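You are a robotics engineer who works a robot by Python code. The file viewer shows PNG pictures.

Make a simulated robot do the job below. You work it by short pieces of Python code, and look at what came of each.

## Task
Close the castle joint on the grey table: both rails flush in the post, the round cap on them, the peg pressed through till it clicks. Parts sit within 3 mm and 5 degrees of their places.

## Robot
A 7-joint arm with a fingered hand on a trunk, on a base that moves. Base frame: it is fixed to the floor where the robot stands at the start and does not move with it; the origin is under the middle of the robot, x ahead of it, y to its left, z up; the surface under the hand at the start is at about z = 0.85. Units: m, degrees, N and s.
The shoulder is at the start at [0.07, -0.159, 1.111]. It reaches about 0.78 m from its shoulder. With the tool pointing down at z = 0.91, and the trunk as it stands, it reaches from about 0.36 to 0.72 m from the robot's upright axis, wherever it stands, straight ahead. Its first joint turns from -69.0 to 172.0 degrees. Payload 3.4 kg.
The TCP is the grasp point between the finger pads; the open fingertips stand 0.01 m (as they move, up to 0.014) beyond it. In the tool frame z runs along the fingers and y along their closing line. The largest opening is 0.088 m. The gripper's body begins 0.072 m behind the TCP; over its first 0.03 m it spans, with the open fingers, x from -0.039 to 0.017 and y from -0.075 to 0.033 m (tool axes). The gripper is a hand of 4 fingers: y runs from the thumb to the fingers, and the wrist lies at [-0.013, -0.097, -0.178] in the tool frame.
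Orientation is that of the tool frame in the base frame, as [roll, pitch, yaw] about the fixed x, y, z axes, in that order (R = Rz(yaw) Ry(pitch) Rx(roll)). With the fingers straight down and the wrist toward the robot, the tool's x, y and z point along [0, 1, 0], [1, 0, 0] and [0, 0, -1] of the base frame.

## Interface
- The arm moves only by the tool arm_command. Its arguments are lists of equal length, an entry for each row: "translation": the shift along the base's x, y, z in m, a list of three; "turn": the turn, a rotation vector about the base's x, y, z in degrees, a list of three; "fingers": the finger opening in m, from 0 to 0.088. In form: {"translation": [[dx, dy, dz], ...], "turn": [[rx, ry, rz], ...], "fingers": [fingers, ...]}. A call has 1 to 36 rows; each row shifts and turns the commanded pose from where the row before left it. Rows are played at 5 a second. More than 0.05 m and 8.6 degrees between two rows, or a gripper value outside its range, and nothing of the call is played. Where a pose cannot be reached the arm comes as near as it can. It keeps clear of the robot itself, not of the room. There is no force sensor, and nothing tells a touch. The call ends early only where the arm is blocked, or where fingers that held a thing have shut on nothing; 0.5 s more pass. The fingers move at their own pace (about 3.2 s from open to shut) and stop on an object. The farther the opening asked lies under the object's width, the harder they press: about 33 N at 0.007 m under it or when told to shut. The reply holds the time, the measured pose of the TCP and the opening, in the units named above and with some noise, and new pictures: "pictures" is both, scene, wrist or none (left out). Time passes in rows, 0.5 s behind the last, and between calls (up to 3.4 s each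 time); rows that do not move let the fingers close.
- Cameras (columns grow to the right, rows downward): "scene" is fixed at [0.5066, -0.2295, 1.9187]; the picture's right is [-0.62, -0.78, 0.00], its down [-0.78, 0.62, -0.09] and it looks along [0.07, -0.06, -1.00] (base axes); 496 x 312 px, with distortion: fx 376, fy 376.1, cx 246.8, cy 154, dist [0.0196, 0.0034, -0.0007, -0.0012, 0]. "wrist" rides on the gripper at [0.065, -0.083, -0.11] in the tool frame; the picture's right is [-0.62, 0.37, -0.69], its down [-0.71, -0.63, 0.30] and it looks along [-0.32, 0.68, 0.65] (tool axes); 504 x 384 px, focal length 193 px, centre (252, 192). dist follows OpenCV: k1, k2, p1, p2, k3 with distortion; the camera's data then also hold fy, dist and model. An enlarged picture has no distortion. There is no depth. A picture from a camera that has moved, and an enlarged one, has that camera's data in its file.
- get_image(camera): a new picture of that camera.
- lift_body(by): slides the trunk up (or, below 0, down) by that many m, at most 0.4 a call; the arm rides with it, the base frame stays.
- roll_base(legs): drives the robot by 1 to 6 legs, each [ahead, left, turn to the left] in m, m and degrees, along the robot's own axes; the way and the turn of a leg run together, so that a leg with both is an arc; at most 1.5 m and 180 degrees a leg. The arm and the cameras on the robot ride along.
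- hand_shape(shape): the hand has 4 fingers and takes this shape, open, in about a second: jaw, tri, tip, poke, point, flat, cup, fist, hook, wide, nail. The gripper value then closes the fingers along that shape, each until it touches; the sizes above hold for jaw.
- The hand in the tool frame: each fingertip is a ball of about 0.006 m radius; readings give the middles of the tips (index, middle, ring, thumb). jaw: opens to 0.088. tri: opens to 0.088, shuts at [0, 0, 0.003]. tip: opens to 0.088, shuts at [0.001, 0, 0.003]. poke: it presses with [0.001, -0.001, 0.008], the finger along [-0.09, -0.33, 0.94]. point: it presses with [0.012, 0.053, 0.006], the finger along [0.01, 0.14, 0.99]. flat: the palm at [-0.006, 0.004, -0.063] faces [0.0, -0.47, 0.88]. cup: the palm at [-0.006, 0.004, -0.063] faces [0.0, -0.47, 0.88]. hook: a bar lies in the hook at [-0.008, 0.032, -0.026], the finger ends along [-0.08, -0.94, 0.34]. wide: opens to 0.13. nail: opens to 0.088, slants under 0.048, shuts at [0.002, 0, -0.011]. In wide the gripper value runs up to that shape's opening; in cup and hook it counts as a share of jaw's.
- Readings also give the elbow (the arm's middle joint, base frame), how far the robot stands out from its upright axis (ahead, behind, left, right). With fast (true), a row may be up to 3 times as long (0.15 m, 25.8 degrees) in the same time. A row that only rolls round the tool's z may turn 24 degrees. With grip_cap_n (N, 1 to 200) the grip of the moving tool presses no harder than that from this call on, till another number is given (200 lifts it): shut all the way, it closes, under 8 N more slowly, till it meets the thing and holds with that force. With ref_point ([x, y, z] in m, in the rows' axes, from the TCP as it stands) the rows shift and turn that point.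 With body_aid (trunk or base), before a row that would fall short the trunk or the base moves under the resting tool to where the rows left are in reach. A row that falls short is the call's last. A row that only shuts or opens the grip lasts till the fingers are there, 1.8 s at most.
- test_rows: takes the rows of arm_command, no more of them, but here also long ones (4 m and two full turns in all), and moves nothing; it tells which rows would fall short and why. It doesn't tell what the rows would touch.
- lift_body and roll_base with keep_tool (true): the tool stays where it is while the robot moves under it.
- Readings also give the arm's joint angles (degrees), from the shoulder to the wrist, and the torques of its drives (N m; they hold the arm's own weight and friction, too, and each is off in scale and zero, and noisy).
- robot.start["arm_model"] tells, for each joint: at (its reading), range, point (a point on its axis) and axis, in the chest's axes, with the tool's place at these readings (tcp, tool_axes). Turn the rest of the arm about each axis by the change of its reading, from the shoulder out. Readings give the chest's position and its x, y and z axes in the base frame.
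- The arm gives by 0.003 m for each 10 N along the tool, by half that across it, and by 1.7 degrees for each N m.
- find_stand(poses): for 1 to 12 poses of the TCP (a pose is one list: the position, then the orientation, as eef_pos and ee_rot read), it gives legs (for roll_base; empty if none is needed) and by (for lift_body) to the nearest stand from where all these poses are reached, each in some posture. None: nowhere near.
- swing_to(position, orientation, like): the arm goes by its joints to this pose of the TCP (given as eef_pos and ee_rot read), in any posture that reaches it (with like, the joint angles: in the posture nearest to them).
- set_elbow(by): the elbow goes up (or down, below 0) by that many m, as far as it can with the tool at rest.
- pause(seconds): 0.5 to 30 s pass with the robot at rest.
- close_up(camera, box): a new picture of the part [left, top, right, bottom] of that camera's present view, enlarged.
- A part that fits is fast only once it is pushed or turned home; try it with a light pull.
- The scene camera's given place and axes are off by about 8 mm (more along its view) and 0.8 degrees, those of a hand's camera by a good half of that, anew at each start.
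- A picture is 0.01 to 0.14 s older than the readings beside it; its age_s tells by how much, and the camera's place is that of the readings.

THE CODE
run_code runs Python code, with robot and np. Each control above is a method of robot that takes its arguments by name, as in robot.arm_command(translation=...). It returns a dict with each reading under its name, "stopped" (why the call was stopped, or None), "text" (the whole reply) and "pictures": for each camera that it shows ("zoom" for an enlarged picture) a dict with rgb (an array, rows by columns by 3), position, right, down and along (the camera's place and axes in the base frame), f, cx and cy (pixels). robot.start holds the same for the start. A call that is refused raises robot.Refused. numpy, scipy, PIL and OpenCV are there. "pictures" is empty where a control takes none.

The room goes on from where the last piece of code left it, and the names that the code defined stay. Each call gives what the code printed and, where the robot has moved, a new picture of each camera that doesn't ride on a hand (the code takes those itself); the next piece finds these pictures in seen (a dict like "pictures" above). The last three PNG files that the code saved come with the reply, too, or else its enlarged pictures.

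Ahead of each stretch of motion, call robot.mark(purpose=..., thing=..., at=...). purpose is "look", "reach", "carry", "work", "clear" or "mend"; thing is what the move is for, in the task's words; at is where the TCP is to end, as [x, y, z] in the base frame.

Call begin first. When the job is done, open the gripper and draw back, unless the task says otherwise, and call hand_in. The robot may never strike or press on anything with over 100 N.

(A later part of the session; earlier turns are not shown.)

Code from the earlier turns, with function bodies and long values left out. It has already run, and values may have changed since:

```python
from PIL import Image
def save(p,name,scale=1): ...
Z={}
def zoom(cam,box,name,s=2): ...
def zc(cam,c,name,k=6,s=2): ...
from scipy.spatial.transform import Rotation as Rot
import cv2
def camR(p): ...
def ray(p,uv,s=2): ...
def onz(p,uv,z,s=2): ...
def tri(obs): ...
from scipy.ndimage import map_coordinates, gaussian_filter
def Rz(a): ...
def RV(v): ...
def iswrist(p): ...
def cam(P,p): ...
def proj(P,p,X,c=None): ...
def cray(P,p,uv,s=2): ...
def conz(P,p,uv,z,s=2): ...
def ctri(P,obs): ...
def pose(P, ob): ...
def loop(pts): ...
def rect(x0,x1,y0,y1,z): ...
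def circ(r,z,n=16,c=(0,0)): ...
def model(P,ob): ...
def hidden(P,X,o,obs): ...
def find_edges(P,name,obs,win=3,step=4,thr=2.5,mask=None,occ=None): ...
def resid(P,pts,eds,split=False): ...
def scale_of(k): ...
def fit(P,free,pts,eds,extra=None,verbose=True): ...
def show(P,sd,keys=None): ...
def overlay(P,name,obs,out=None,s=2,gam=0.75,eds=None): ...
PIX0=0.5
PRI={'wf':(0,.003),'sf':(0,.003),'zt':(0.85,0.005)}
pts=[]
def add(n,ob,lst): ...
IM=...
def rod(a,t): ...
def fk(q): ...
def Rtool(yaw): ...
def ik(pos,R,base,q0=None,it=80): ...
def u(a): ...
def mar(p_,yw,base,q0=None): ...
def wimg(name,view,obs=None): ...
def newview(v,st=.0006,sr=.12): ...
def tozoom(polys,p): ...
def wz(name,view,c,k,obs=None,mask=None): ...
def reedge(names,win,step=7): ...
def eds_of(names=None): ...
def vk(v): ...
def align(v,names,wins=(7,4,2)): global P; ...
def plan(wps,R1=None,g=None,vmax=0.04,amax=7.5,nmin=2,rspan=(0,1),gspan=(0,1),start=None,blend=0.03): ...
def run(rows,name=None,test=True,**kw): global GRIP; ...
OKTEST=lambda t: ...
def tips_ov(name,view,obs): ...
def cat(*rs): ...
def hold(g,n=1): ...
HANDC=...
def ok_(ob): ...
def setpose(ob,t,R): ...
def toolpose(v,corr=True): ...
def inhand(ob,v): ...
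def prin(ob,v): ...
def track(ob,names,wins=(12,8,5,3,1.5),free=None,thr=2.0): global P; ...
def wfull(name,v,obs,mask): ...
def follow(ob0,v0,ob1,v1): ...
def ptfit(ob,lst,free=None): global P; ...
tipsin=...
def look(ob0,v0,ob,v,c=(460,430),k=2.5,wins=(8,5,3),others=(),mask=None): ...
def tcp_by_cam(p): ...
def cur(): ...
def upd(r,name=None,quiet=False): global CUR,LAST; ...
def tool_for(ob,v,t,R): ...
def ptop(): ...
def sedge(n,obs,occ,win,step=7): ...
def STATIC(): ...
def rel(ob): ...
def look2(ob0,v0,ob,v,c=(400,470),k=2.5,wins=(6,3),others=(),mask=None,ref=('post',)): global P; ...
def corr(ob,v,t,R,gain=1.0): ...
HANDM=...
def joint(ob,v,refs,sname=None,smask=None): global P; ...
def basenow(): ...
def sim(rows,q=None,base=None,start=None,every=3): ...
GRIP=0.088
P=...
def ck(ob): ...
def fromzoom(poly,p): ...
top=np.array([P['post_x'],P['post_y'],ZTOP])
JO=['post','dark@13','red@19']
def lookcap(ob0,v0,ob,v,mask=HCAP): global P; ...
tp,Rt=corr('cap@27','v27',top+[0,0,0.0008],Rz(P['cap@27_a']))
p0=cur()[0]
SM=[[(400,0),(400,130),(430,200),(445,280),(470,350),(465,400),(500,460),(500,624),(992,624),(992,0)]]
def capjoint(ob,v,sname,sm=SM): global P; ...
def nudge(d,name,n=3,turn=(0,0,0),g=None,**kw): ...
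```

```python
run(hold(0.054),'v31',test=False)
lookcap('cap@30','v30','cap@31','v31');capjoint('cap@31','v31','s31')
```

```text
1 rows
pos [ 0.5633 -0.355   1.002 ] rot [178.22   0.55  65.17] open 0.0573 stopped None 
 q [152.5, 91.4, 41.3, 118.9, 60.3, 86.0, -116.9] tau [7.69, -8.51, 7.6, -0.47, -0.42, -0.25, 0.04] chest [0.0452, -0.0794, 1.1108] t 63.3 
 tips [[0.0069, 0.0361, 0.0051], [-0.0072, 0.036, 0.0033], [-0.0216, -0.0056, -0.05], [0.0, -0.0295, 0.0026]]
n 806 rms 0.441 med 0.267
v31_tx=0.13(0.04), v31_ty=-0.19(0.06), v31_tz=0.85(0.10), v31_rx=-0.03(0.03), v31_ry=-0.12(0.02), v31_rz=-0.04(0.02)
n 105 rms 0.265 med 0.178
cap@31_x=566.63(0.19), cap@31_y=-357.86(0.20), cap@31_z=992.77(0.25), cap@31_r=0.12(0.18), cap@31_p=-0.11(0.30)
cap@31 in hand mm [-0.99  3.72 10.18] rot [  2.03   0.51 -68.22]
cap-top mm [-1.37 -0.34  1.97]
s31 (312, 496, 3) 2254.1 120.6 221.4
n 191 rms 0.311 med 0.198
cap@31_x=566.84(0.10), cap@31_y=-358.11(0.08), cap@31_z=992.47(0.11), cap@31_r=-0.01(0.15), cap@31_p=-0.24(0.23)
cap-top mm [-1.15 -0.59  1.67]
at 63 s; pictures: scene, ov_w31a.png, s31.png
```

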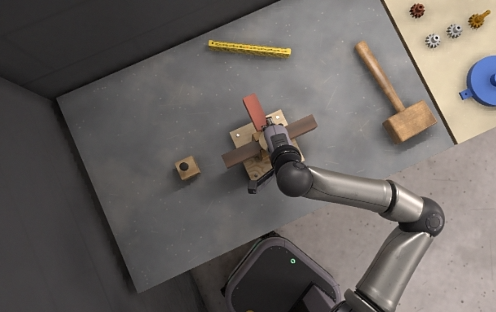

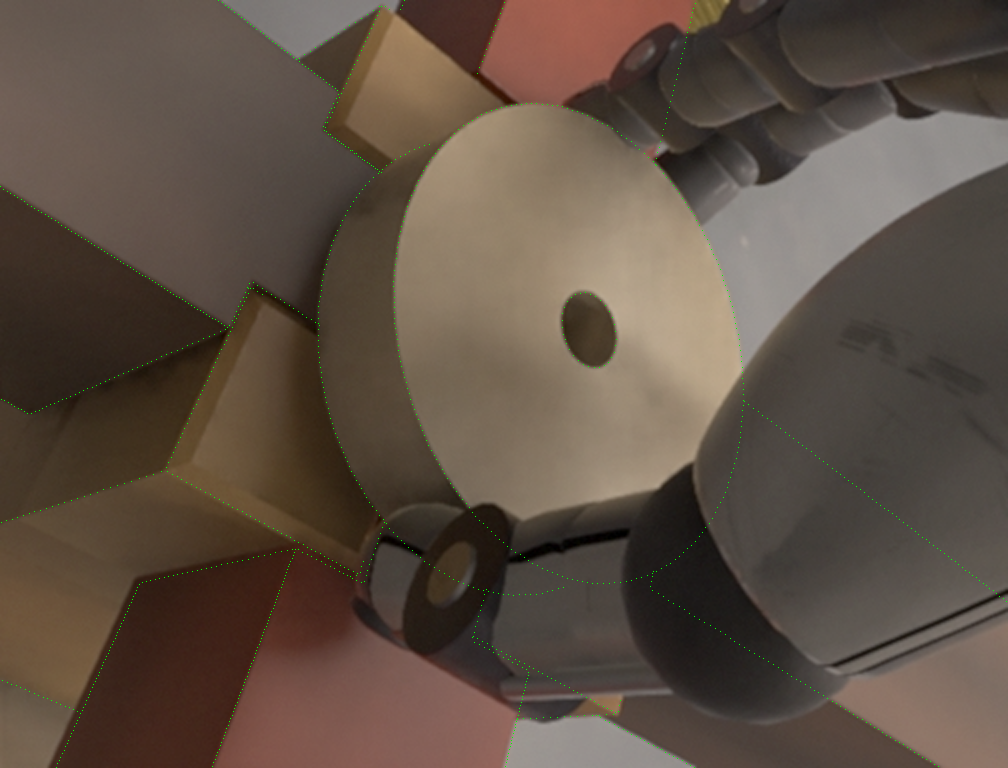

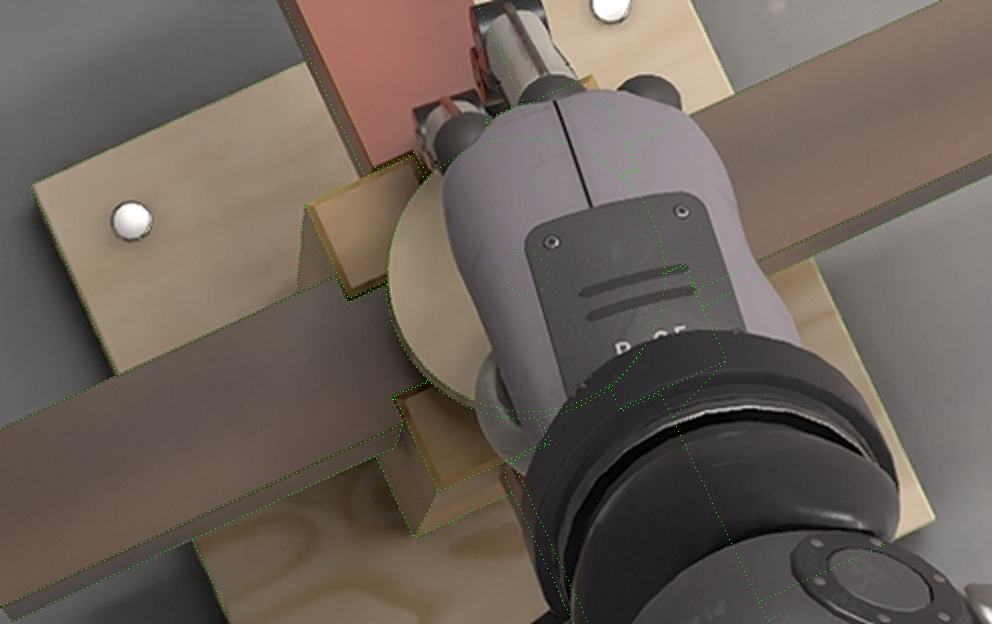

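```python
bx=np.array([P['blk_x'],P['blk_y'],0])
print('top',ctri(P,[('peg6',(453,304)),('wpeg',(712,289)),('w1a',(351,683))]))
P.update(g_R=0.011,g_h=0.018,g_f=0.002,g_r=0.004,g_L=0.075,g_c=0.001,g_cl=0.003,g_fb=0.001)
TH=np.linspace(0,2*np.pi,180,endpoint=False)
def ring(r,z): return np.c_[r*np.cos(TH),r*np.sin(TH),np.full(len(TH),z)]
def pegparts(P):
    # origin: underside of the head
    R,h,f,r,L,c,cl,fb=[P['g_'+k] for k in 'R h f r L c cl fb'.split()];A=np.linspace(0,np.pi/2,6)
    head=np.concatenate([ring(R-f+f*np.cos(a),h-f+f*np.sin(a)) for a in A]+[ring(R-fb+fb*np.cos(a),fb-fb*np.sin(a)) for a in A])
    return [head,np.concatenate([ring(r,0),ring(r,-L+cl),ring(r-c,-L)])]
def pegsil(P,ob,name,step=3):
    t,R=pose(P,ob);p=Z[name];out=[];hull0=None
    for k,X in enumerate(pegparts(P)):
        U=proj(P,p,X@R.T+t);H=cv2.convexHull(U.astype(np.float32))[:,0].astype(float);H=np.r_[H,H[:1]];s=np.r_[0,np.cumsum(np.linalg.norm(np.diff(H,axis=0),axis=1))]
        f=lambda q:np.c_[np.interp(q%s[-1],s,H[:,0]),np.interp(q%s[-1],s,H[:,1])]
        q=np.arange(0,s[-1],step);uu=f(q);d=f(q+.7)-f(q-.7);d/=np.linalg.norm(d,axis=1)[:,None];N=np.c_[-d[:,1],d[:,0]];N*=np.sign(((uu-U.mean(0))*N).sum(1))[:,None]
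        ok=np.ones(len(uu),bool)
        if k==0:hull0=H.astype(np.float32)
        else:ok=np.array([cv2.pointPolygonTest(hull0,tuple(map(float,x)),True)<-3 for x in uu])
        out.append((k,uu[ok],N[ok]))
    return out
def pegedges(P,ob,name,win,mask=None,thr=1.0,keep=None):
    p=Z[name];im=16*np.sqrt(gaussian_filter(np.asarray(p['rgb'],float),(.6,.6,0)));Hh,Ww=im.shape[:2];m=np.zeros((2*Hh,2*Ww),np.uint8);out=[]
    for poly in(mask or []):cv2.fillPoly(m,[np.array(poly,np.int32)],1)
    for k,uu,N in pegsil(P,ob,name):
        ok=(uu[:,0]>win+2)&(uu[:,0]<Ww-win-2)&(uu[:,1]>win+2)&(uu[:,1]<Hh-win-2);ok[ok]&=m[(2*uu[ok,1]).astype(int),(2*uu[ok,0]).astype(int)]==0;uu,N=uu[ok],N[ok]
        if not len(uu):continue
        d=np.c_[N[:,1],-N[:,0]];s=np.arange(-win-.5,win+.51,.25);prof=0
        for kk in(-1,0,1):
            q=uu[:,None]+N[:,None]*s[None,:,None]+kk*d[:,None]-PIX0
            prof=prof+np.stack([map_coordinates(im[...,ch],[q[...,1],q[...,0]],order=3,mode='nearest') for ch in range(3)],-1)/3
        g=np.linalg.norm(prof[:,4:]-prof[:,:-4],axis=-1);s2=s[2:-2];j=g.argmax(1);ok=(j>0)&(j<len(s2)-1)&(g.max(1)>thr);j=np.clip(j,1,len(s2)-2);ar=np.arange(len(j))
        a,b,cc=g[ar,j-1],g[ar,j],g[ar,j+1];off=s2[j]+.125*(a-cc)/np.minimum(a-2*b+cc,-1e-9)
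        out.append((ob,name,k,(uu+N*off[:,None])[ok],N[ok],np.clip(b[ok]/8,.2,1)))
    return out
def pegres(Q,E):
    r=[];parts=pegparts(Q)
    for ob,name,k,uu,N,w in E:
        t,R=pose(Q,ob);U=proj(Q,Z[name],parts[k]@R.T+t);r.append(((N@U.T).max(1)-(N*uu).sum(1))*w)
    r=np.concatenate(r);return np.sign(r)*.4*np.sqrt(2*(np.sqrt(1+(r/.4)**2)-1))/.5
def pegov(ob,name,obs=(),out=None,gam=.6):
    out=out or 'ov_'+name+'.png';overlay(P,name,list(obs),out,gam=gam);im=np.array(Image.open(out))
    for k,uu,N in pegsil(P,ob,name,2.5):
        for x in uu*2:
            if 0<=x[0]<im.shape[1] and 0<=x[1]<im.shape[0]:im[int(x[1]),int(x[0])]=(0,255,255)
    Image.fromarray(im).save(out)
_so=scale_of
def scale_of(k): return 0.001 if k.startswith('g_') else (0.1 if (k[-2:] in('_a','_r','_p','rx','ry','rz') and k!='p_a') else 0.001)
ztop=ctri(P,[('peg6',(453,304)),('wpeg',(712,289)),('w1a',(351,683))])[0][2]
setpose('peg@0',bx+[0,0,ztop-0.018],np.eye(3))
MS={'peg6':[[(470,250),(700,250),(700,450),(470,450)]],'wpeg':[[(0,200),(500,300),(560,420),(500,700),(0,700)]],'w8d':[[(300,355),(520,375),(520,768),(300,768)]]}
for w in(8,4,2):
    E=sum([pegedges(P,'peg@0',n,w,m) for n,m in MS.items()],[])
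    P,sd=fit(P,ck('peg@0')+['g_R','g_h','g_f','g_r','g_fb'],pts[:1],[],extra=lambda Q:pegres(Q,E),verbose=False)
show(P,sd);print(np.median(abs(pegres(P,E))))
pegov('peg@0','w8d');pegov('peg@0','wpeg')
```

```text
top (array([ 0.6553, -0.1473,  0.9538]), array([0.4, 0.3, 0.6]))
peg@0_x=655.60(0.02), peg@0_y=-147.43(0.02), peg@0_z=937.53(0.31), peg@0_r=0.02(0.04), peg@0_p=-0.12(0.04), g_R=10.86(0.02), g_h=15.96(0.37), g_f=2.55(0.30), g_r=3.81(0.02), g_fb=0.50(0.45)
0.4054826080248048
at 63 s; pictures: ov_w8d.png, ov_wpeg.png
```

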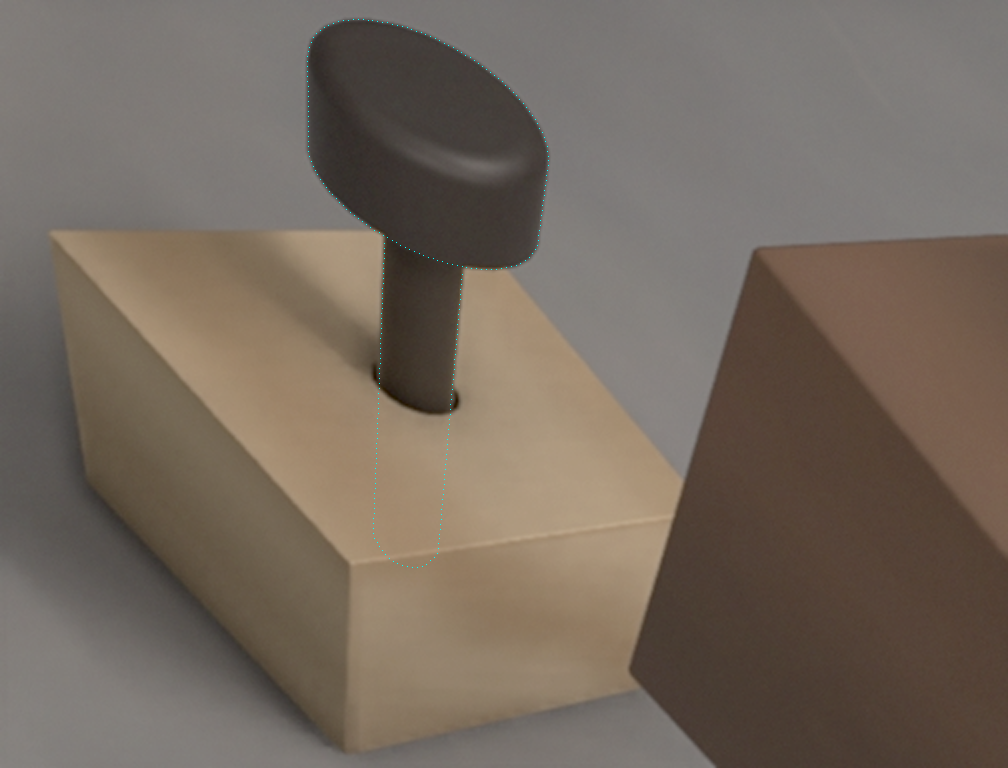

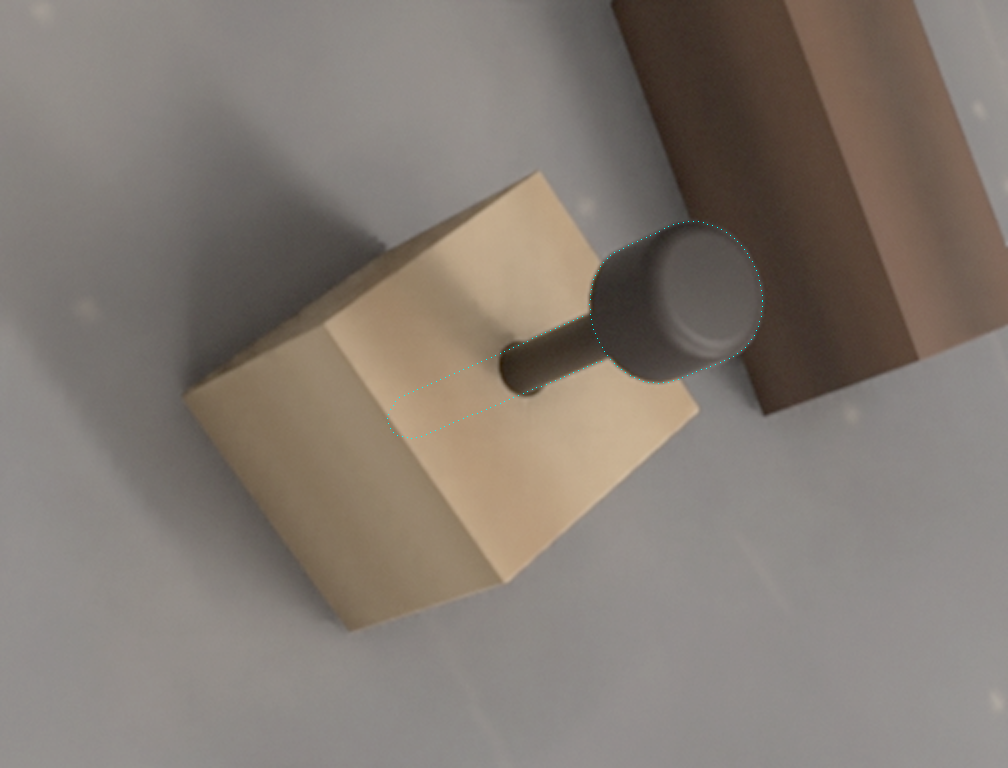

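```python
pg=pose(P,'peg@0')[0];p0=cur()[0]
robot.mark(purpose='clear',thing='round cap',at=p0.round(4).tolist())
run(hold(0.074),None,test=False)
robot.mark(purpose='reach',thing='peg',at=(pg+[0,0,.0115]).round(4).tolist())
RP=Rtool(65)@RV([-1.5,0,0])
rows=plan([p0+[0,0,.045],pg+[-.004,-.012,.095],pg+[0,0,.036]],RP,0.044,gspan=(.2,.85),blend=0.04);sim(rows)
r=run(rows,'v32')
wz('w32a','v32',(440,460),3.5,['blk'],HANDM);pegov('peg@0','w32a',['blk'])
zc('scene',(268,143),'s32',6);setpose('cap@32',*pose(P,'cap@31'));IM['s32']=(['cap@32'],None);overlay(P,'s32',['cap@32']+JO,'s32.png')
```

```text
1 rows
pos [ 0.5632 -0.355   1.0021] rot [178.21   0.55  65.17] open 0.0738 stopped None 
 q [152.5, 91.4, 41.3, 118.9, 60.3, 86.0, -116.9] tau [7.26, -8.57, 7.72, -0.28, -0.31, -0.26, 0.02] chest [0.0452, -0.0794, 1.1108] t 64.6 
 tips [[0.0076, 0.0422, 0.0034], [-0.0069, 0.043, 0.0037], [-0.0211, -0.0056, -0.047], [0.0001, -0.0435, 0.0033]]
0 [ 0.563 -0.355  1.011] [ 153.   91.   42.  118.   61.   86. -118.] elbow [ 0.232 -0.486  1.116] 0.0
3 [ 0.596 -0.283  1.042] [ 147.   69.   43.  112.   72.   80. -105.] elbow [ 0.282 -0.448  1.201] 0.0
6 [ 0.642 -0.181  1.033] [134.  46.  49.  99.  79.  74. -94.] elbow [ 0.347 -0.364  1.245] 0.0
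9 [ 0.656 -0.147  0.974] [125.  39.  48.  96.  75.  69. -86.] elbow [ 0.376 -0.331  1.23 ] 0.0
test: every row is in reach
fingertips at the last pose, as now bent (base frame): [[0.698, -0.16, 0.972], [0.693, -0.173, 0.972], [0.641, -0.164, 1.021], [0.617, -0.13, 0.969]]
10 rows
pos [ 0.6591 -0.149   0.9757] rot [178.19   0.12  64.94] open 0.0439 stopped None 
 q [124.1, 40.2, 50.8, 96.0, 73.8, 71.4, -86.4] tau [14.54, -3.05, 6.91, -2.68, -0.33, -0.17, -0.04] chest [0.0474, -0.079, 1.1099] t 67.0 
 tips [[0.0072, 0.0279, 0.0029], [-0.0071, 0.028, 0.0035], [-0.0203, -0.0052, -0.047], [-0.0004, -0.0292, 0.0019]]
s32 (312, 496, 3) 2254.1 120.6 221.4
at 67 s; pictures: scene, ov_w32a.png, s32.png
```

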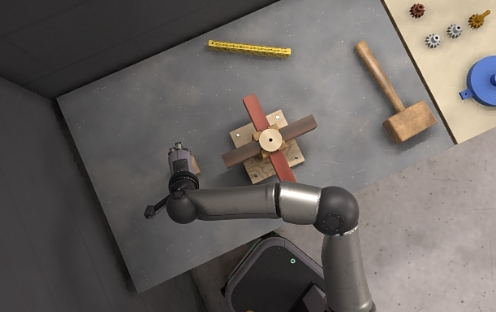

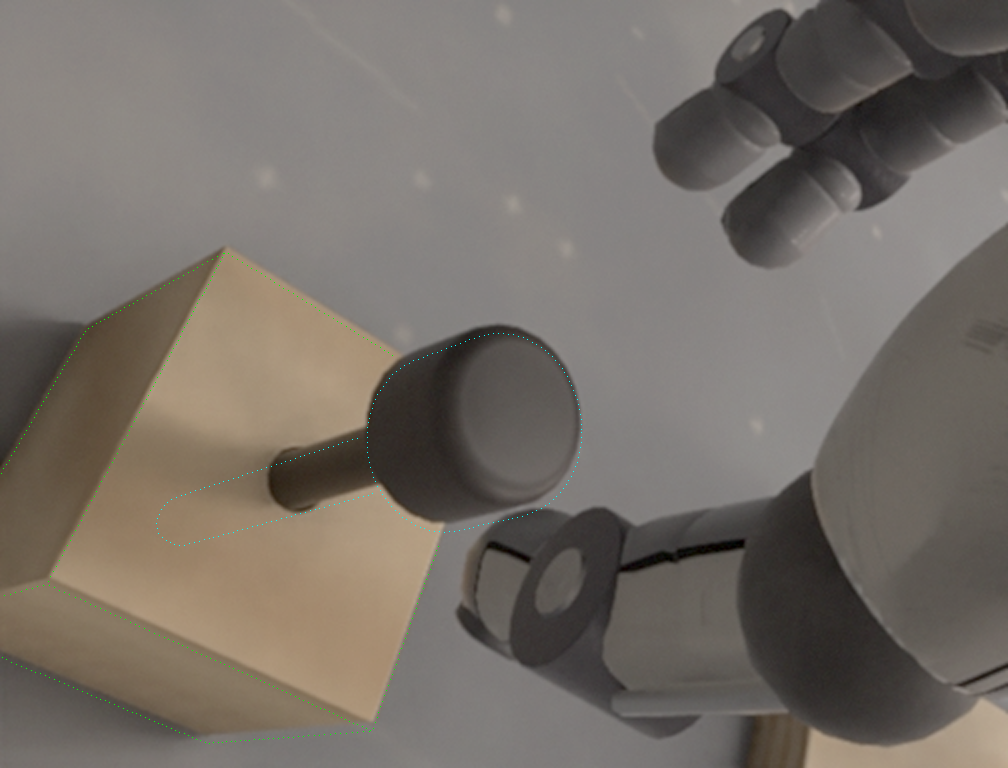

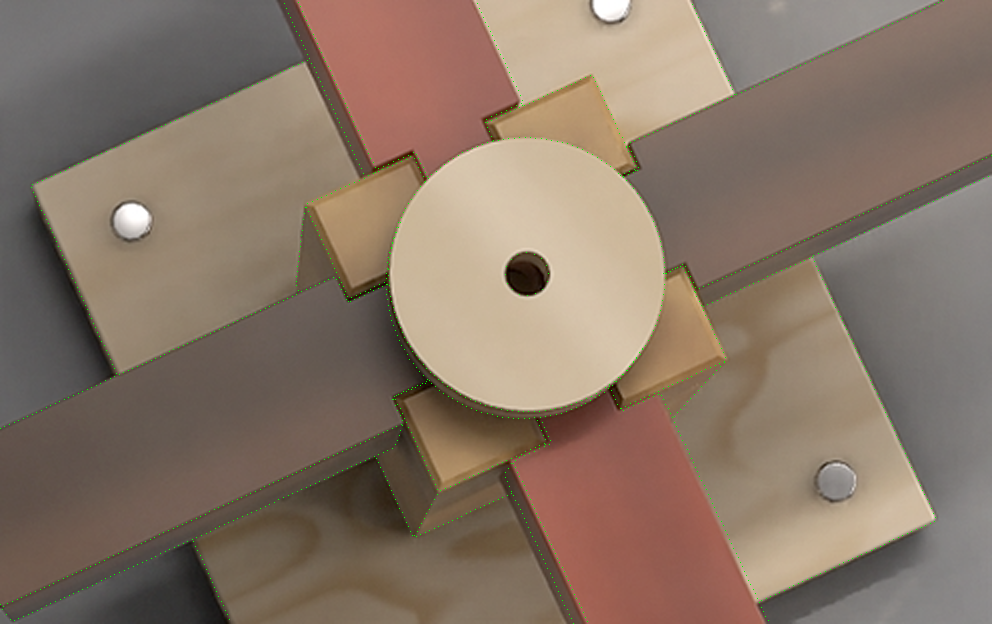

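```python
def alignblk(v,n,wins=(7,4,2),peg=None):
    global P
    for w in wins:
        e=find_edges(P,n,['blk'],win=w,step=5,mask=IM[n][1])
        E=[x for x in pegedges(P,peg,n,w,IM[n][1]) if x[2]==0] if peg else None
        P,sd=fit(P,vk(v),[],e,extra=(lambda Q:pegres(Q,E)*.5) if peg else None,verbose=w==wins[-1])
    show(P,sd)
alignblk('v32','w32a',peg='peg@0');prin('peg@0','v32')
p,Rt=toolpose('v32');gp=pg+[0,0,.0113];d=gp-p;print(d);d[:2]*=0.8
r=run(plan([cur()[0]+d],RP,0.036,vmax=0.012),'v33',test=False)
wz('w33a','v33',(440,460),3.5,['blk'],HANDM);alignblk('v33','w33a');prin('peg@0','v33');tipsin('peg@0','v33');pegov('peg@0','w33a',['blk']);print(gp-toolpose('v33')[0])
```

```text
n 172 rms 0.344 med 0.221
v32_tx=-1.12(0.07), v32_ty=-0.10(0.10), v32_tz=0.29(0.14), v32_rx=0.03(0.05), v32_ry=-0.03(0.04), v32_rz=-0.10(0.06)
peg@0 in hand mm [ 0.54 -4.05 38.35] rot [  1.62   0.85 -64.84]
[-0.0023  0.0016 -0.0272]
4 rows
pos [ 0.6569 -0.1478  0.9469] rot [178.81  -0.12  64.82] open 0.036 stopped None 
 q [121.4, 39.8, 49.5, 96.6, 71.7, 69.2, -83.3] tau [14.77, -2.73, 7.39, -2.59, -0.34, -0.1, -0.01] chest [0.0474, -0.079, 1.1099] t 68.3 
 tips [[0.0073, 0.0241, 0.0034], [-0.007, 0.0237, 0.0042], [-0.0203, -0.0052, -0.047], [-0.0004, -0.0243, 0.002]]
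n 201 rms 0.345 med 0.193
v33_tx=-0.82(0.08), v33_ty=0.77(0.10), v33_tz=0.49(0.20), v33_rx=-0.07(0.05), v33_ry=0.01(0.05), v33_rz=-0.07(0.05)
peg@0 in hand mm [-0.58 -0.46  9.86] rot [  1.01   0.61 -64.75]
tips in peg@0 [[25.5, -3.3, 6.9], [19.0, -16.1, 6.1], [-13.7, -15.3, 56.8], [-21.6, 10.4, 7.4]]
[-0.0005 -0.0004  0.0014]
at 68 s; pictures: scene, ov_w33a.png
```

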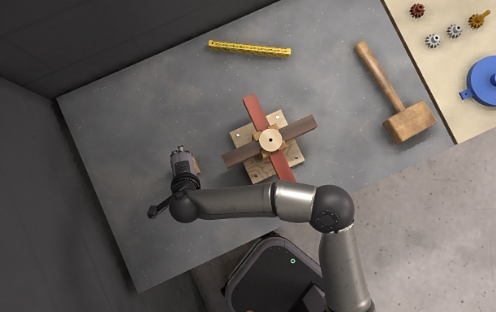

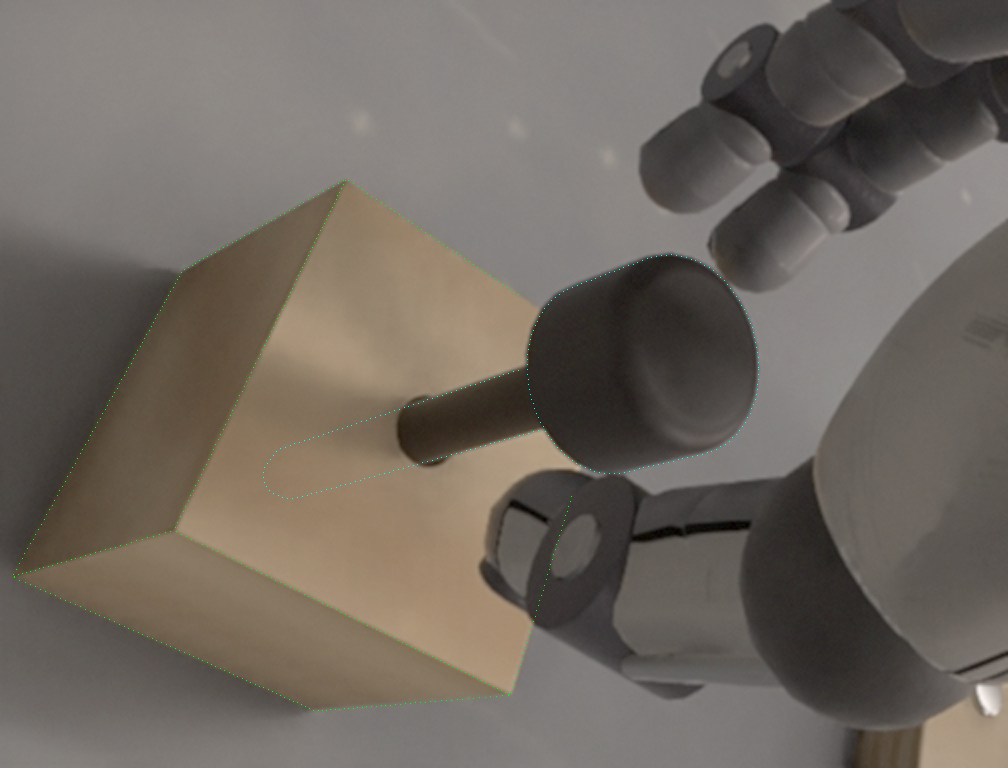

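```python
rows=cat(dict(translation=[[-.0003,-.0002,.001]],turn=[[0,0,0]],fingers=[0.03]),hold(0.0),hold(0.0))
r=run(rows,'v34',test=False,grip_cap_n=18)
wz('w34a','v34',(440,460),3.5,['blk'],HANDC);alignblk('v34','w34a');prin('peg@0','v34');pegov('peg@0','w34a',['blk'])
```

```text
3 rows
pos [ 0.6552 -0.1465  0.9487] rot [178.66   0.    64.85] open 0.0135 stopped None 
 q [121.4, 39.8, 49.5, 96.7, 71.7, 69.3, -83.2] tau [15.03, -2.8, 6.93, -2.3, -0.33, -0.09, 0.06] chest [0.0473, -0.0791, 1.1099] t 70.4 
 tips [[0.007, 0.0112, 0.003], [-0.0067, 0.0119, 0.0031], [-0.0209, -0.0047, -0.0514], [0.0011, -0.0135, 0.0029]]
n 217 rms 0.303 med 0.194
v34_tx=0.17(0.07), v34_ty=0.22(0.10), v34_tz=-0.76(0.17), v34_rx=-0.04(0.05), v34_ry=0.03(0.05), v34_rz=-0.10(0.05)
peg@0 in hand mm [-0.96  0.47 10.4 ] rot [  1.17   0.59 -64.75]
at 70 s; pictures: scene, ov_w34a.png
```

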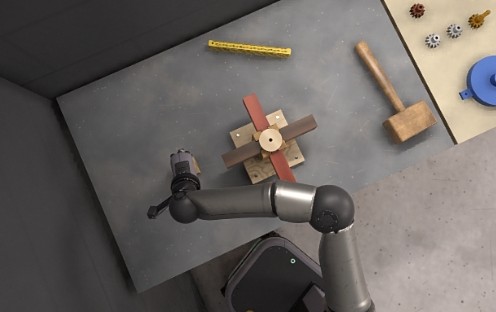

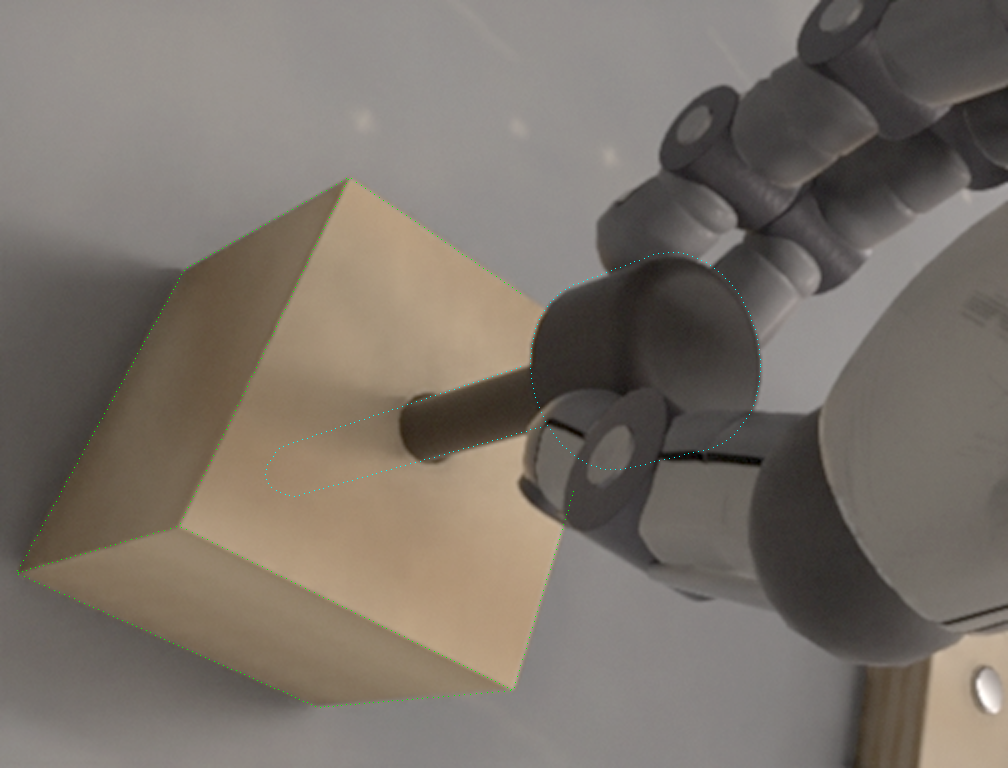

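```python
HPEG=[fromzoom([(590,262),(590,195),(660,130),(800,0),(1008,0),(1008,768),(600,768),(505,500),(515,420),(560,380),(680,378),(700,400),(775,400),(775,330),(745,268),(680,240)],Z['w34a']),HANDC[0][2:11]+[(530,480),(560,425)]]
robot.mark(purpose='carry',thing='peg',at=[0.568,-0.357,1.03])
r=run(plan([cur()[0]+[0,0,0.058]],vmax=0.009),'v35',test=False)
wz('w35a','v35',(400,470),3.2,['blk'],HPEG);alignblk('v35','w35a');follow('peg@0','v34','peg@35','v35');pegov('peg@35','w35a',['blk'])
wz('w35b','v35',(440,455),5.5,['blk'],HPEG);save(Z['w35b'],'w35b.png',2)
```

```text
9 rows
pos [ 0.655  -0.1467  1.0057] rot [178.82  -0.04  64.88] open 0.013 stopped None 
 q [127.4, 40.0, 51.9, 95.3, 77.8, 73.7, -89.3] tau [15.34, -3.22, 7.2, -2.96, -0.31, 0.0, -0.02] chest [0.0473, -0.0791, 1.1099] t 72.6 
 tips [[0.0078, 0.0097, 0.0028], [-0.0104, 0.0119, 0.0026], [-0.0203, -0.0031, -0.0547], [0.0004, -0.0125, 0.0022]]
n 175 rms 0.291 med 0.17
v35_tx=-0.42(0.13), v35_ty=0.62(0.15), v35_tz=0.23(0.25), v35_rx=0.01(0.06), v35_ry=-0.02(0.05), v35_rz=-0.05(0.06)
at 73 s; pictures: scene, ov_w35a.png, w35b.png
```

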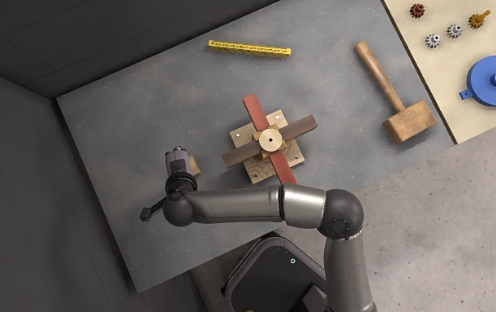

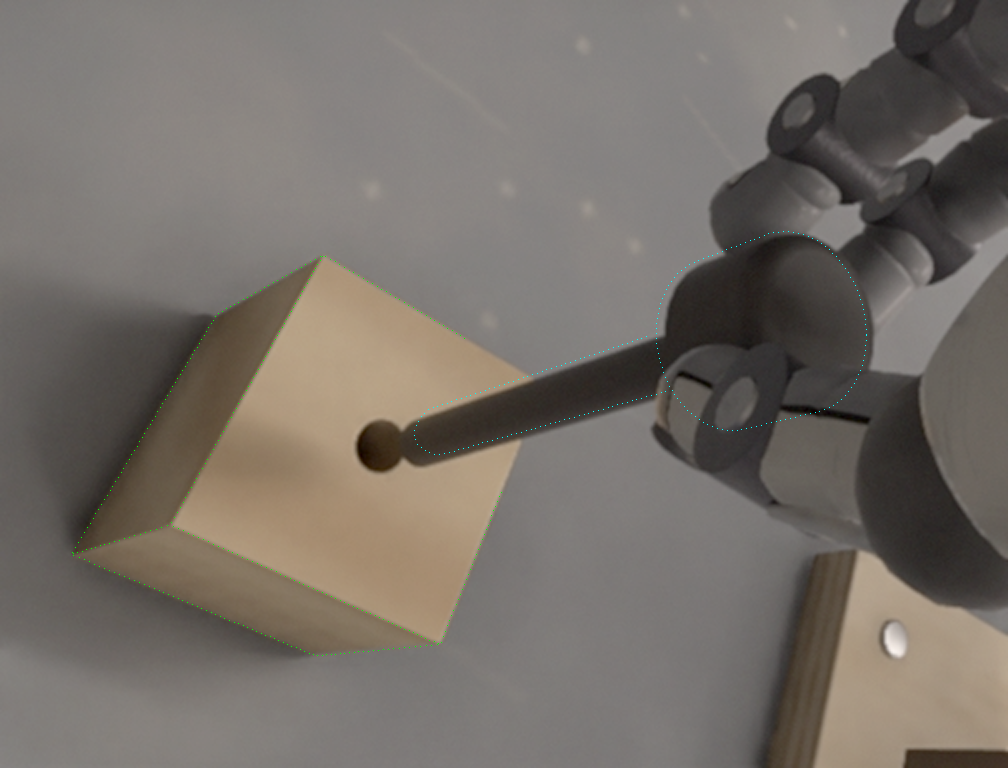

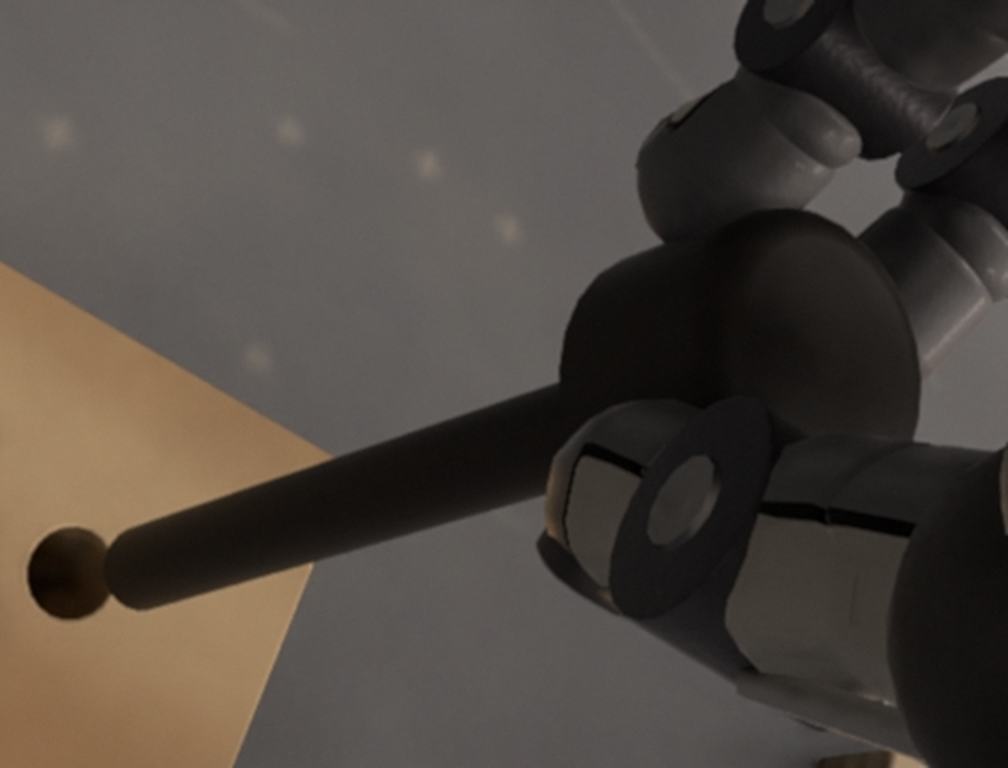

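```python
def pegfit(ob,names,wins=(8,5,3,1.5),more=(),pri=None):
    global P
    for w in wins:
        E=sum([pegedges(P,ob,n,w,IM[n][1]) for n in names],[])
        P,sd=fit(P,ck(ob)+list(more),pts[:1],[],extra=lambda Q:np.r_[pegres(Q,E),pri(Q) if pri else []],verbose=False)
    show(P,sd);print('n',[len(e[3]) for e in E],'med',np.median(abs(pegres(P,E))).round(3))
def tipof(ob):
    t,R=pose(P,ob);return t+R@[0,0,-P['g_L']]
P['g_L']=0.08;PRI['g_c']=(.001,.001);PRI['g_cl']=(.003,.002)
HPEG=[fromzoom([(530,560),(535,460),(570,410),(640,385),(740,385),(790,420),(940,425),(945,330),(1008,290),(1008,768),(600,768)],Z['w35b']),HANDC[0][2:11]+[(535,480),(560,425)]]
for n in('w35a','w35b'):IM[n]=(['blk'],tozoom(HPEG,Z[n]))
pegfit('peg@35',['w35a'],(8,5),['g_L']);pegfit('peg@35',['w35a','w35b'],(3,1.5),['g_L']);prin('peg@35','v35');print(tipof('peg@35'))
P0=dict(P);pegfit('peg@35',['w35a','w35b'],(1.5,),['g_L','g_r','g_c','g_cl']);print(tipof('peg@35'))
pegov('peg@35','w35b',['blk'])
```

```text
peg@35_x=654.75(0.16), peg@35_y=-148.40(0.26), peg@35_z=995.63(0.24), peg@35_r=0.14(0.93), peg@35_p=0.27(0.44), g_L=82.80(3.13)
n [61, 92] med 0.364
peg@35_x=654.32(0.04), peg@35_y=-147.55(0.08), peg@35_z=996.40(0.07), peg@35_r=1.78(0.31), peg@35_p=1.16(0.17), g_L=76.99(0.91)
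n [55, 92, 89, 161] med 0.449
peg@35 in hand mm [-1.5   0.19  9.51] rot [  3.27   0.76 -64.74]
[ 0.6528 -0.1452  0.9195]
peg@35_x=654.39(0.06), peg@35_y=-147.68(0.11), peg@35_z=996.31(0.09), peg@35_r=1.26(0.41), peg@35_p=0.91(0.22), g_L=77.86(1.46), g_r=3.85(0.01), g_c=0.83(0.41), g_cl=1.97(0.81)
n [57, 93, 94, 159] med 0.451
[ 0.6531 -0.146   0.9185]
at 73 s; pictures: ov_w35b.png
```

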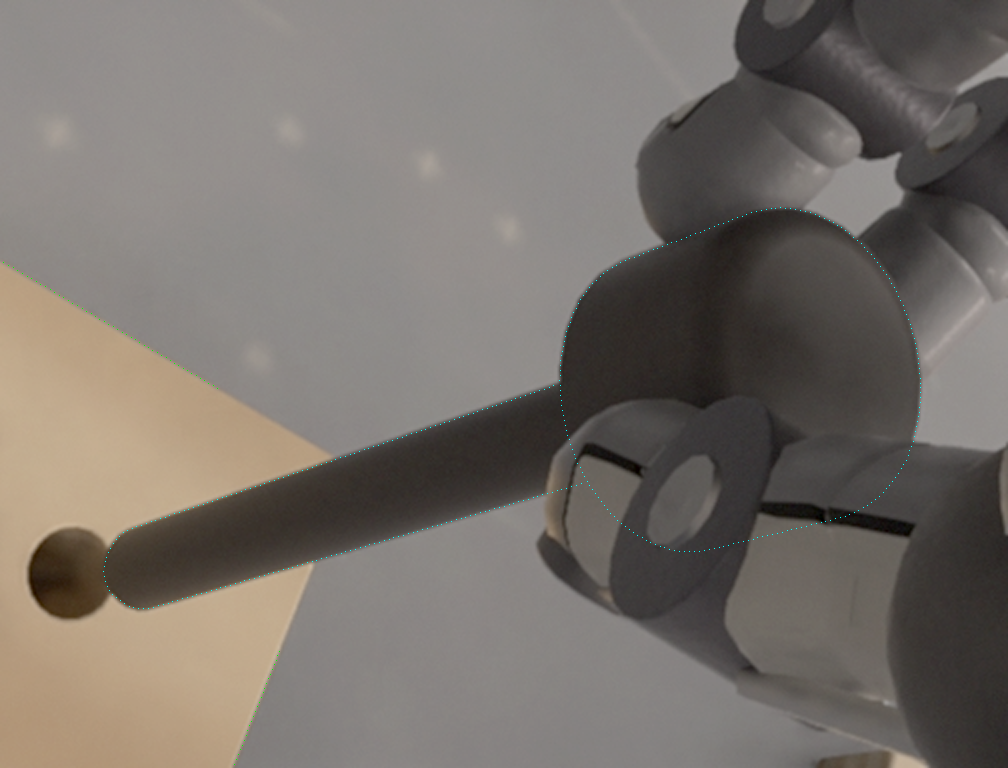

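```python
P['g_L']=0.082;P['g_r']=0.00387
pegfit('peg@35',['w35a','w35b'],(3,1.5));prin('peg@35','v35');print(tipof('peg@35'))
track('cap@32',['s32'],(2,1.5),free=['cap@32_x','cap@32_y']);hole=pose(P,'cap@32')[0]+[0,0,P['c_H']];print(hole,(hole-top)*1000)
tp,Rt=tool_for('peg@35','v35',hole+[0,0,0.009+P['g_L']],Rz(25));print(tp,Rot.from_matrix(Rt).as_euler('xyz',degrees=True))
p0=cur()[0]
robot.mark(purpose='carry',thing='peg',at=(tp-[0,0,.075]).round(4).tolist())
rows=plan([[p0[0],p0[1],1.128],tp+[0.002,0.005,0.018],tp],Rt,vmax=0.033,rspan=(.15,.9),blend=0.06);sim(rows)
r=run(rows,'v36',grip_cap_n=8)
JC=JO+['cap@32']
def lookpeg(ob0,v0,ob,v,wins=(8,5,3,1.5),extra_mask=None):
    global P
    n='w'+v[1:];mk=HPEG+[[(355,465),(480,410),(500,370),(545,335),(640,300),(640,420),(530,480),(375,510)]]
    wfull(n,v,JC,mk);wz(n+'a',v,(380,490),3.2,JC,mk);wz(n+'c',v,(230,560),2.4,JC,mk);wz(n+'b',v,(440,455),5.5,JC,HPEG)
    for w in(5,2.5,1.5):
        e=sum([find_edges(P,m,JO,win=w,step=6,mask=IM[m][1],occ=JC) for m in(n,n+'a',n+'c')],[]);P,sd=fit(P,vk(v),[],e,verbose=w<2)
    show(P,sd);follow(ob0,v0,ob,v)
    if extra_mask:IM[n+'b']=(JC,IM[n+'b'][1]+extra_mask)
    pegfit(ob,[n+'b'],wins);prin(ob,v);print('tip-hole',((tipof(ob)-hole)*1000).round(2),'head-axis',((pose(P,ob)[0]-top)*1000).round(2));pegov(ob,n+'a',JC)
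if r:
    lookpeg('peg@35','v35','peg@36','v36');zc('scene',(268,143),'s36',6);pegov('peg@36','s36',['cap@32'],gam=.8)
```

```text
peg@35_x=654.42(0.05), peg@35_y=-147.71(0.08), peg@35_z=996.27(0.09), peg@35_r=1.26(0.05), peg@35_p=0.91(0.04)
n [55, 88, 94, 158] med 0.437
peg@35 in hand mm [-1.61  0.35  9.65] rot [  2.67   0.83 -64.74]
[ 0.6531 -0.1459  0.9143]
n 131 rms 0.328 med 0.2
cap@32_x=566.84(0.05), cap@32_y=-358.27(0.05)
[ 0.5668 -0.3583  1.0062] [-1.1584 -0.7535 15.3718]
[ 0.5661 -0.3565  1.1068] [177.4441   0.6914  89.741 ]
0 [ 0.655 -0.147  1.013] [128.  40.  52.  95.  79.  74. -90.] elbow [ 0.37  -0.336  1.237] 0.0
3 [ 0.653 -0.151  1.097] [ 135.   41.   56.   90.   85.   79. -103.] elbow [ 0.353 -0.34   1.26 ] 0.0
6 [ 0.622 -0.224  1.127] [ 144.   57.   56.   99.   85.   80. -120.] elbow [ 0.309 -0.41   1.24 ] 0.0
9 [ 0.586 -0.308  1.125] [ 152.   77.   56.  105.   83.   82. -140.] elbow [ 0.261 -0.466  1.18 ] 0.0
12 [ 0.566 -0.357  1.107] [ 154.   88.   57.  107.   80.   85. -151.] elbow [ 0.236 -0.484  1.133] 0.0
test: every row is in reach
fingertips at the last pose, as now bent (base frame): [[0.576, -0.349, 1.104], [0.578, -0.367, 1.104], [0.56, -0.377, 1.162], [0.553, -0.356, 1.104]]
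13 rows
pos [ 0.5651 -0.3561  1.1073] rot [177.47   0.63  89.82] open 0.0137 stopped None 
 q [154.7, 88.2, 56.7, 107.6, 80.4, 85.5, -150.5] tau [6.62, -9.08, 7.27, -0.54, -0.24, -0.35, 0.05] chest [0.0463, -0.0797, 1.111] t 75.5 
 tips [[0.0071, 0.0113, 0.0026], [-0.0064, 0.0125, 0.0023], [-0.0203, -0.0031, -0.0547], [0.0007, -0.0159, 0.0031]]
n 1055 rms 0.498 med 0.241
v36_tx=-0.27(0.10), v36_ty=-0.95(0.07), v36_tz=-0.30(0.12), v36_rx=0.23(0.02), v36_ry=0.01(0.03), v36_rz=-0.02(0.02)
peg@36_x=565.18(0.08), peg@36_y=-358.88(0.06), peg@36_z=1096.12(0.09), peg@36_r=-0.20(0.06), peg@36_p=-0.68(0.04)
n [88, 147] med 0.662
peg@36 in hand mm [-1.7  -0.09 10.89] rot [  1.92   0.58 -64.75]
tip-hole [-0.66 -0.46  7.96] head-axis [ -2.82  -1.36 105.32]
s36 (312, 496, 3) 2254.1 120.6 221.4
at 76 s; pictures: scene, ov_w36a.png, s36.png, ov_s36.png
```

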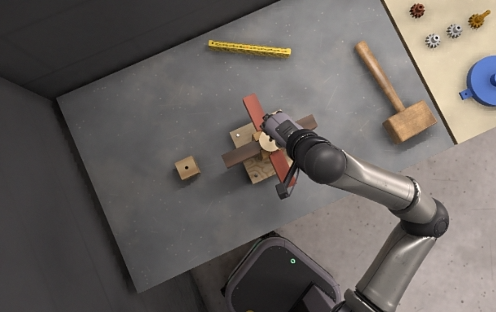

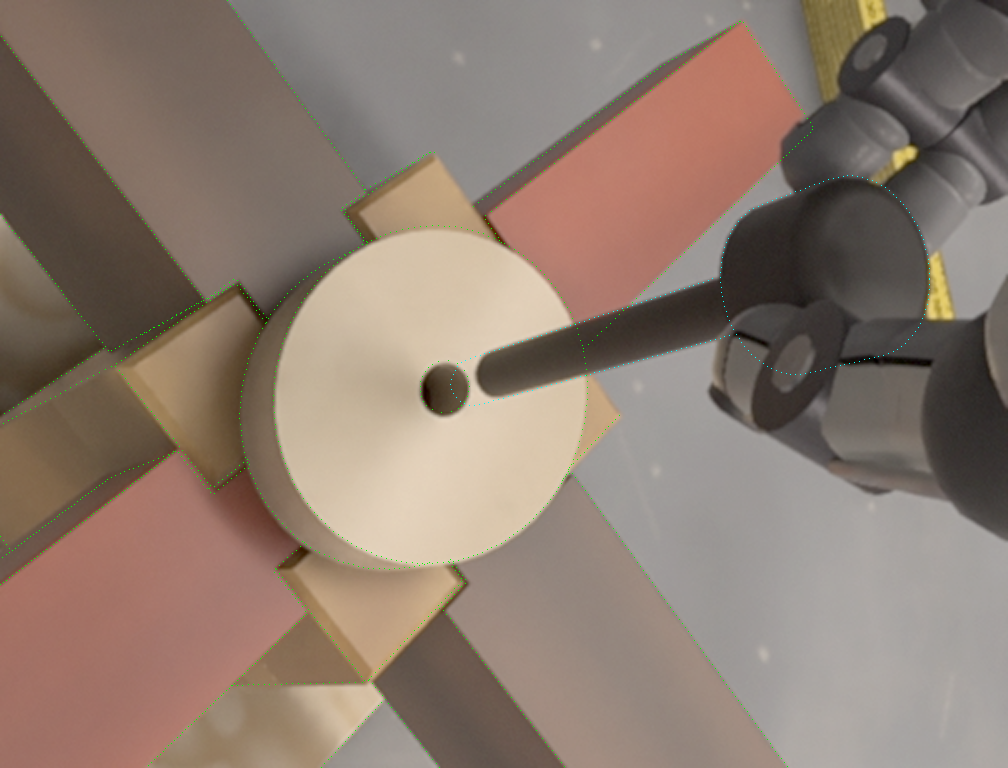

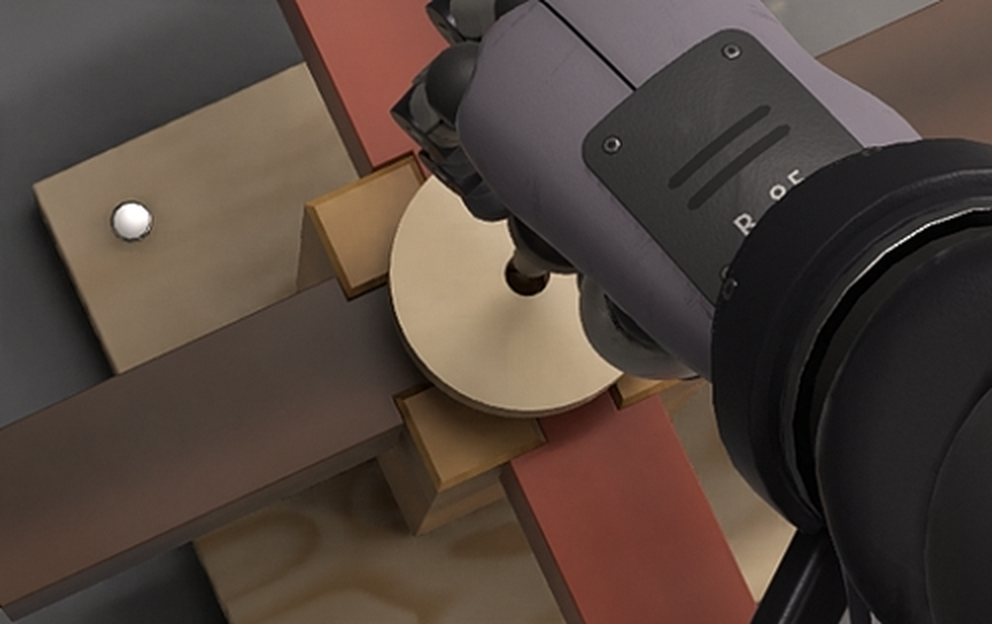

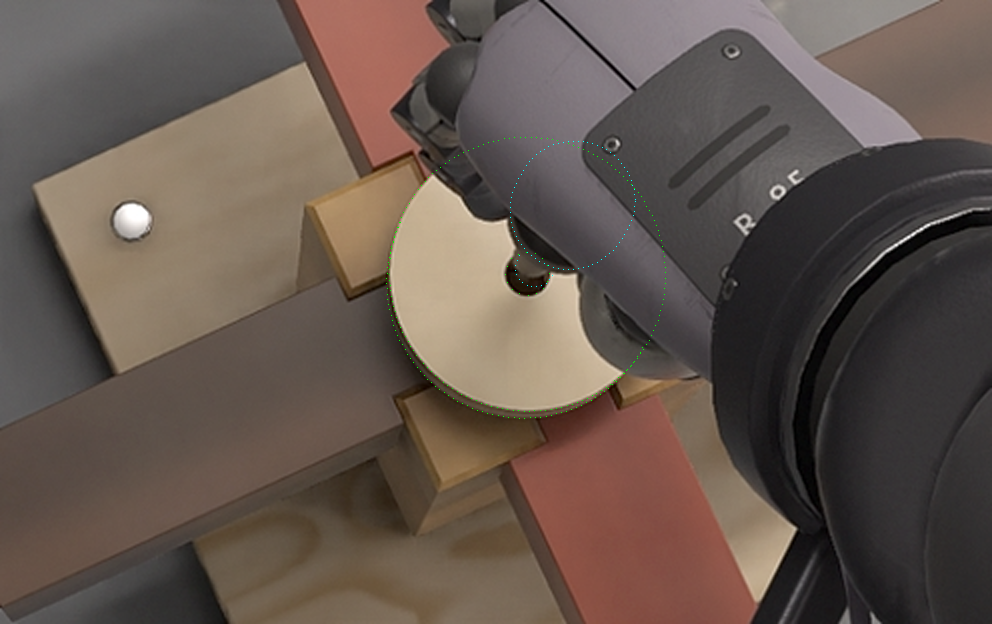

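```python
x,res=ctri(P,[('w36a',(495,375)),('s36',(533,259))]);print(x,res,(x-hole)*1000)
t=pose(P,'peg@36')[0];ax=t-x;P['g_L']=np.linalg.norm(ax);ax/=np.linalg.norm(ax);print(P['g_L'])
def Rfromaxis(ax,yaw):
    v=np.cross([0,0,1.],ax);return Rot.from_rotvec(v/np.linalg.norm(v)*np.arcsin(np.linalg.norm(v))).as_matrix()@Rz(yaw)
setpose('peg@36',t,Rfromaxis(ax,25))
SPM=[[(0,0),(992,0),(992,624),(575,624),(575,268),(520,222),(0,222)]]
IM['s36']=([],SPM)
pegfit('peg@36',['w36b'],(4,2),['g_L'],pri=lambda Q:[(Q['g_L']-P['g_L'])/.0003])
pegfit('peg@36',['w36b','s36','s36','s36'],(2,1.5),['g_L']);prin('peg@36','v36');print('tip-hole',((tipof('peg@36')-hole)*1000).round(2),'head-axis',((pose(P,'peg@36')[0]-top)*1000).round(2))
pegov('peg@36','w36b',['cap@32'])
def crop_ov(ob,name,c=(535,255),h=70,k=6):
    p=Z[name];im=(255*(np.asarray(p['rgb'])/255.)**.6).astype(np.uint8);x0,y0=(c[0]-h)//2,(c[1]-h)//2
    im=cv2.resize(im[y0:y0+h,x0:x0+h],None,fx=2*k,fy=2*k,interpolation=cv2.INTER_CUBIC)
    for kk,uu,N in pegsil(P,ob,name,1.5):
        for q in (uu-[x0,y0])*2*k:cv2.circle(im,(int(q[0]),int(q[1])),1,(0,255,255),-1)
    Image.fromarray(im).save('crop.png')
crop_ov('peg@36','s36')
```

```text
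[ 0.5673 -0.3592  1.0207] [0.3 0.3] [ 0.5022 -0.9572 14.5294]
0.07545257790011468
peg@36_x=564.42(0.06), peg@36_y=-358.53(0.05), peg@36_z=1096.93(0.07), peg@36_r=-1.04(0.10), peg@36_p=-1.41(0.06), g_L=75.66(0.29)
n [103, 151] med 0.29
peg@36_x=564.19(0.04), peg@36_y=-358.39(0.03), peg@36_z=1097.24(0.05), peg@36_r=-1.54(0.07), peg@36_p=-1.70(0.04), g_L=76.94(0.21)
n [104, 151, 7, 5, 7, 5, 7, 5] med 0.303
peg@36 in hand mm [-1.22 -1.03  9.73] rot [  0.15   0.42 -64.8 ]
tip-hole [ 0.3  -1.02 14.19] head-axis [ -3.8   -0.87 106.44]
at 76 s; pictures: ov_w36b.png, crop.png
```

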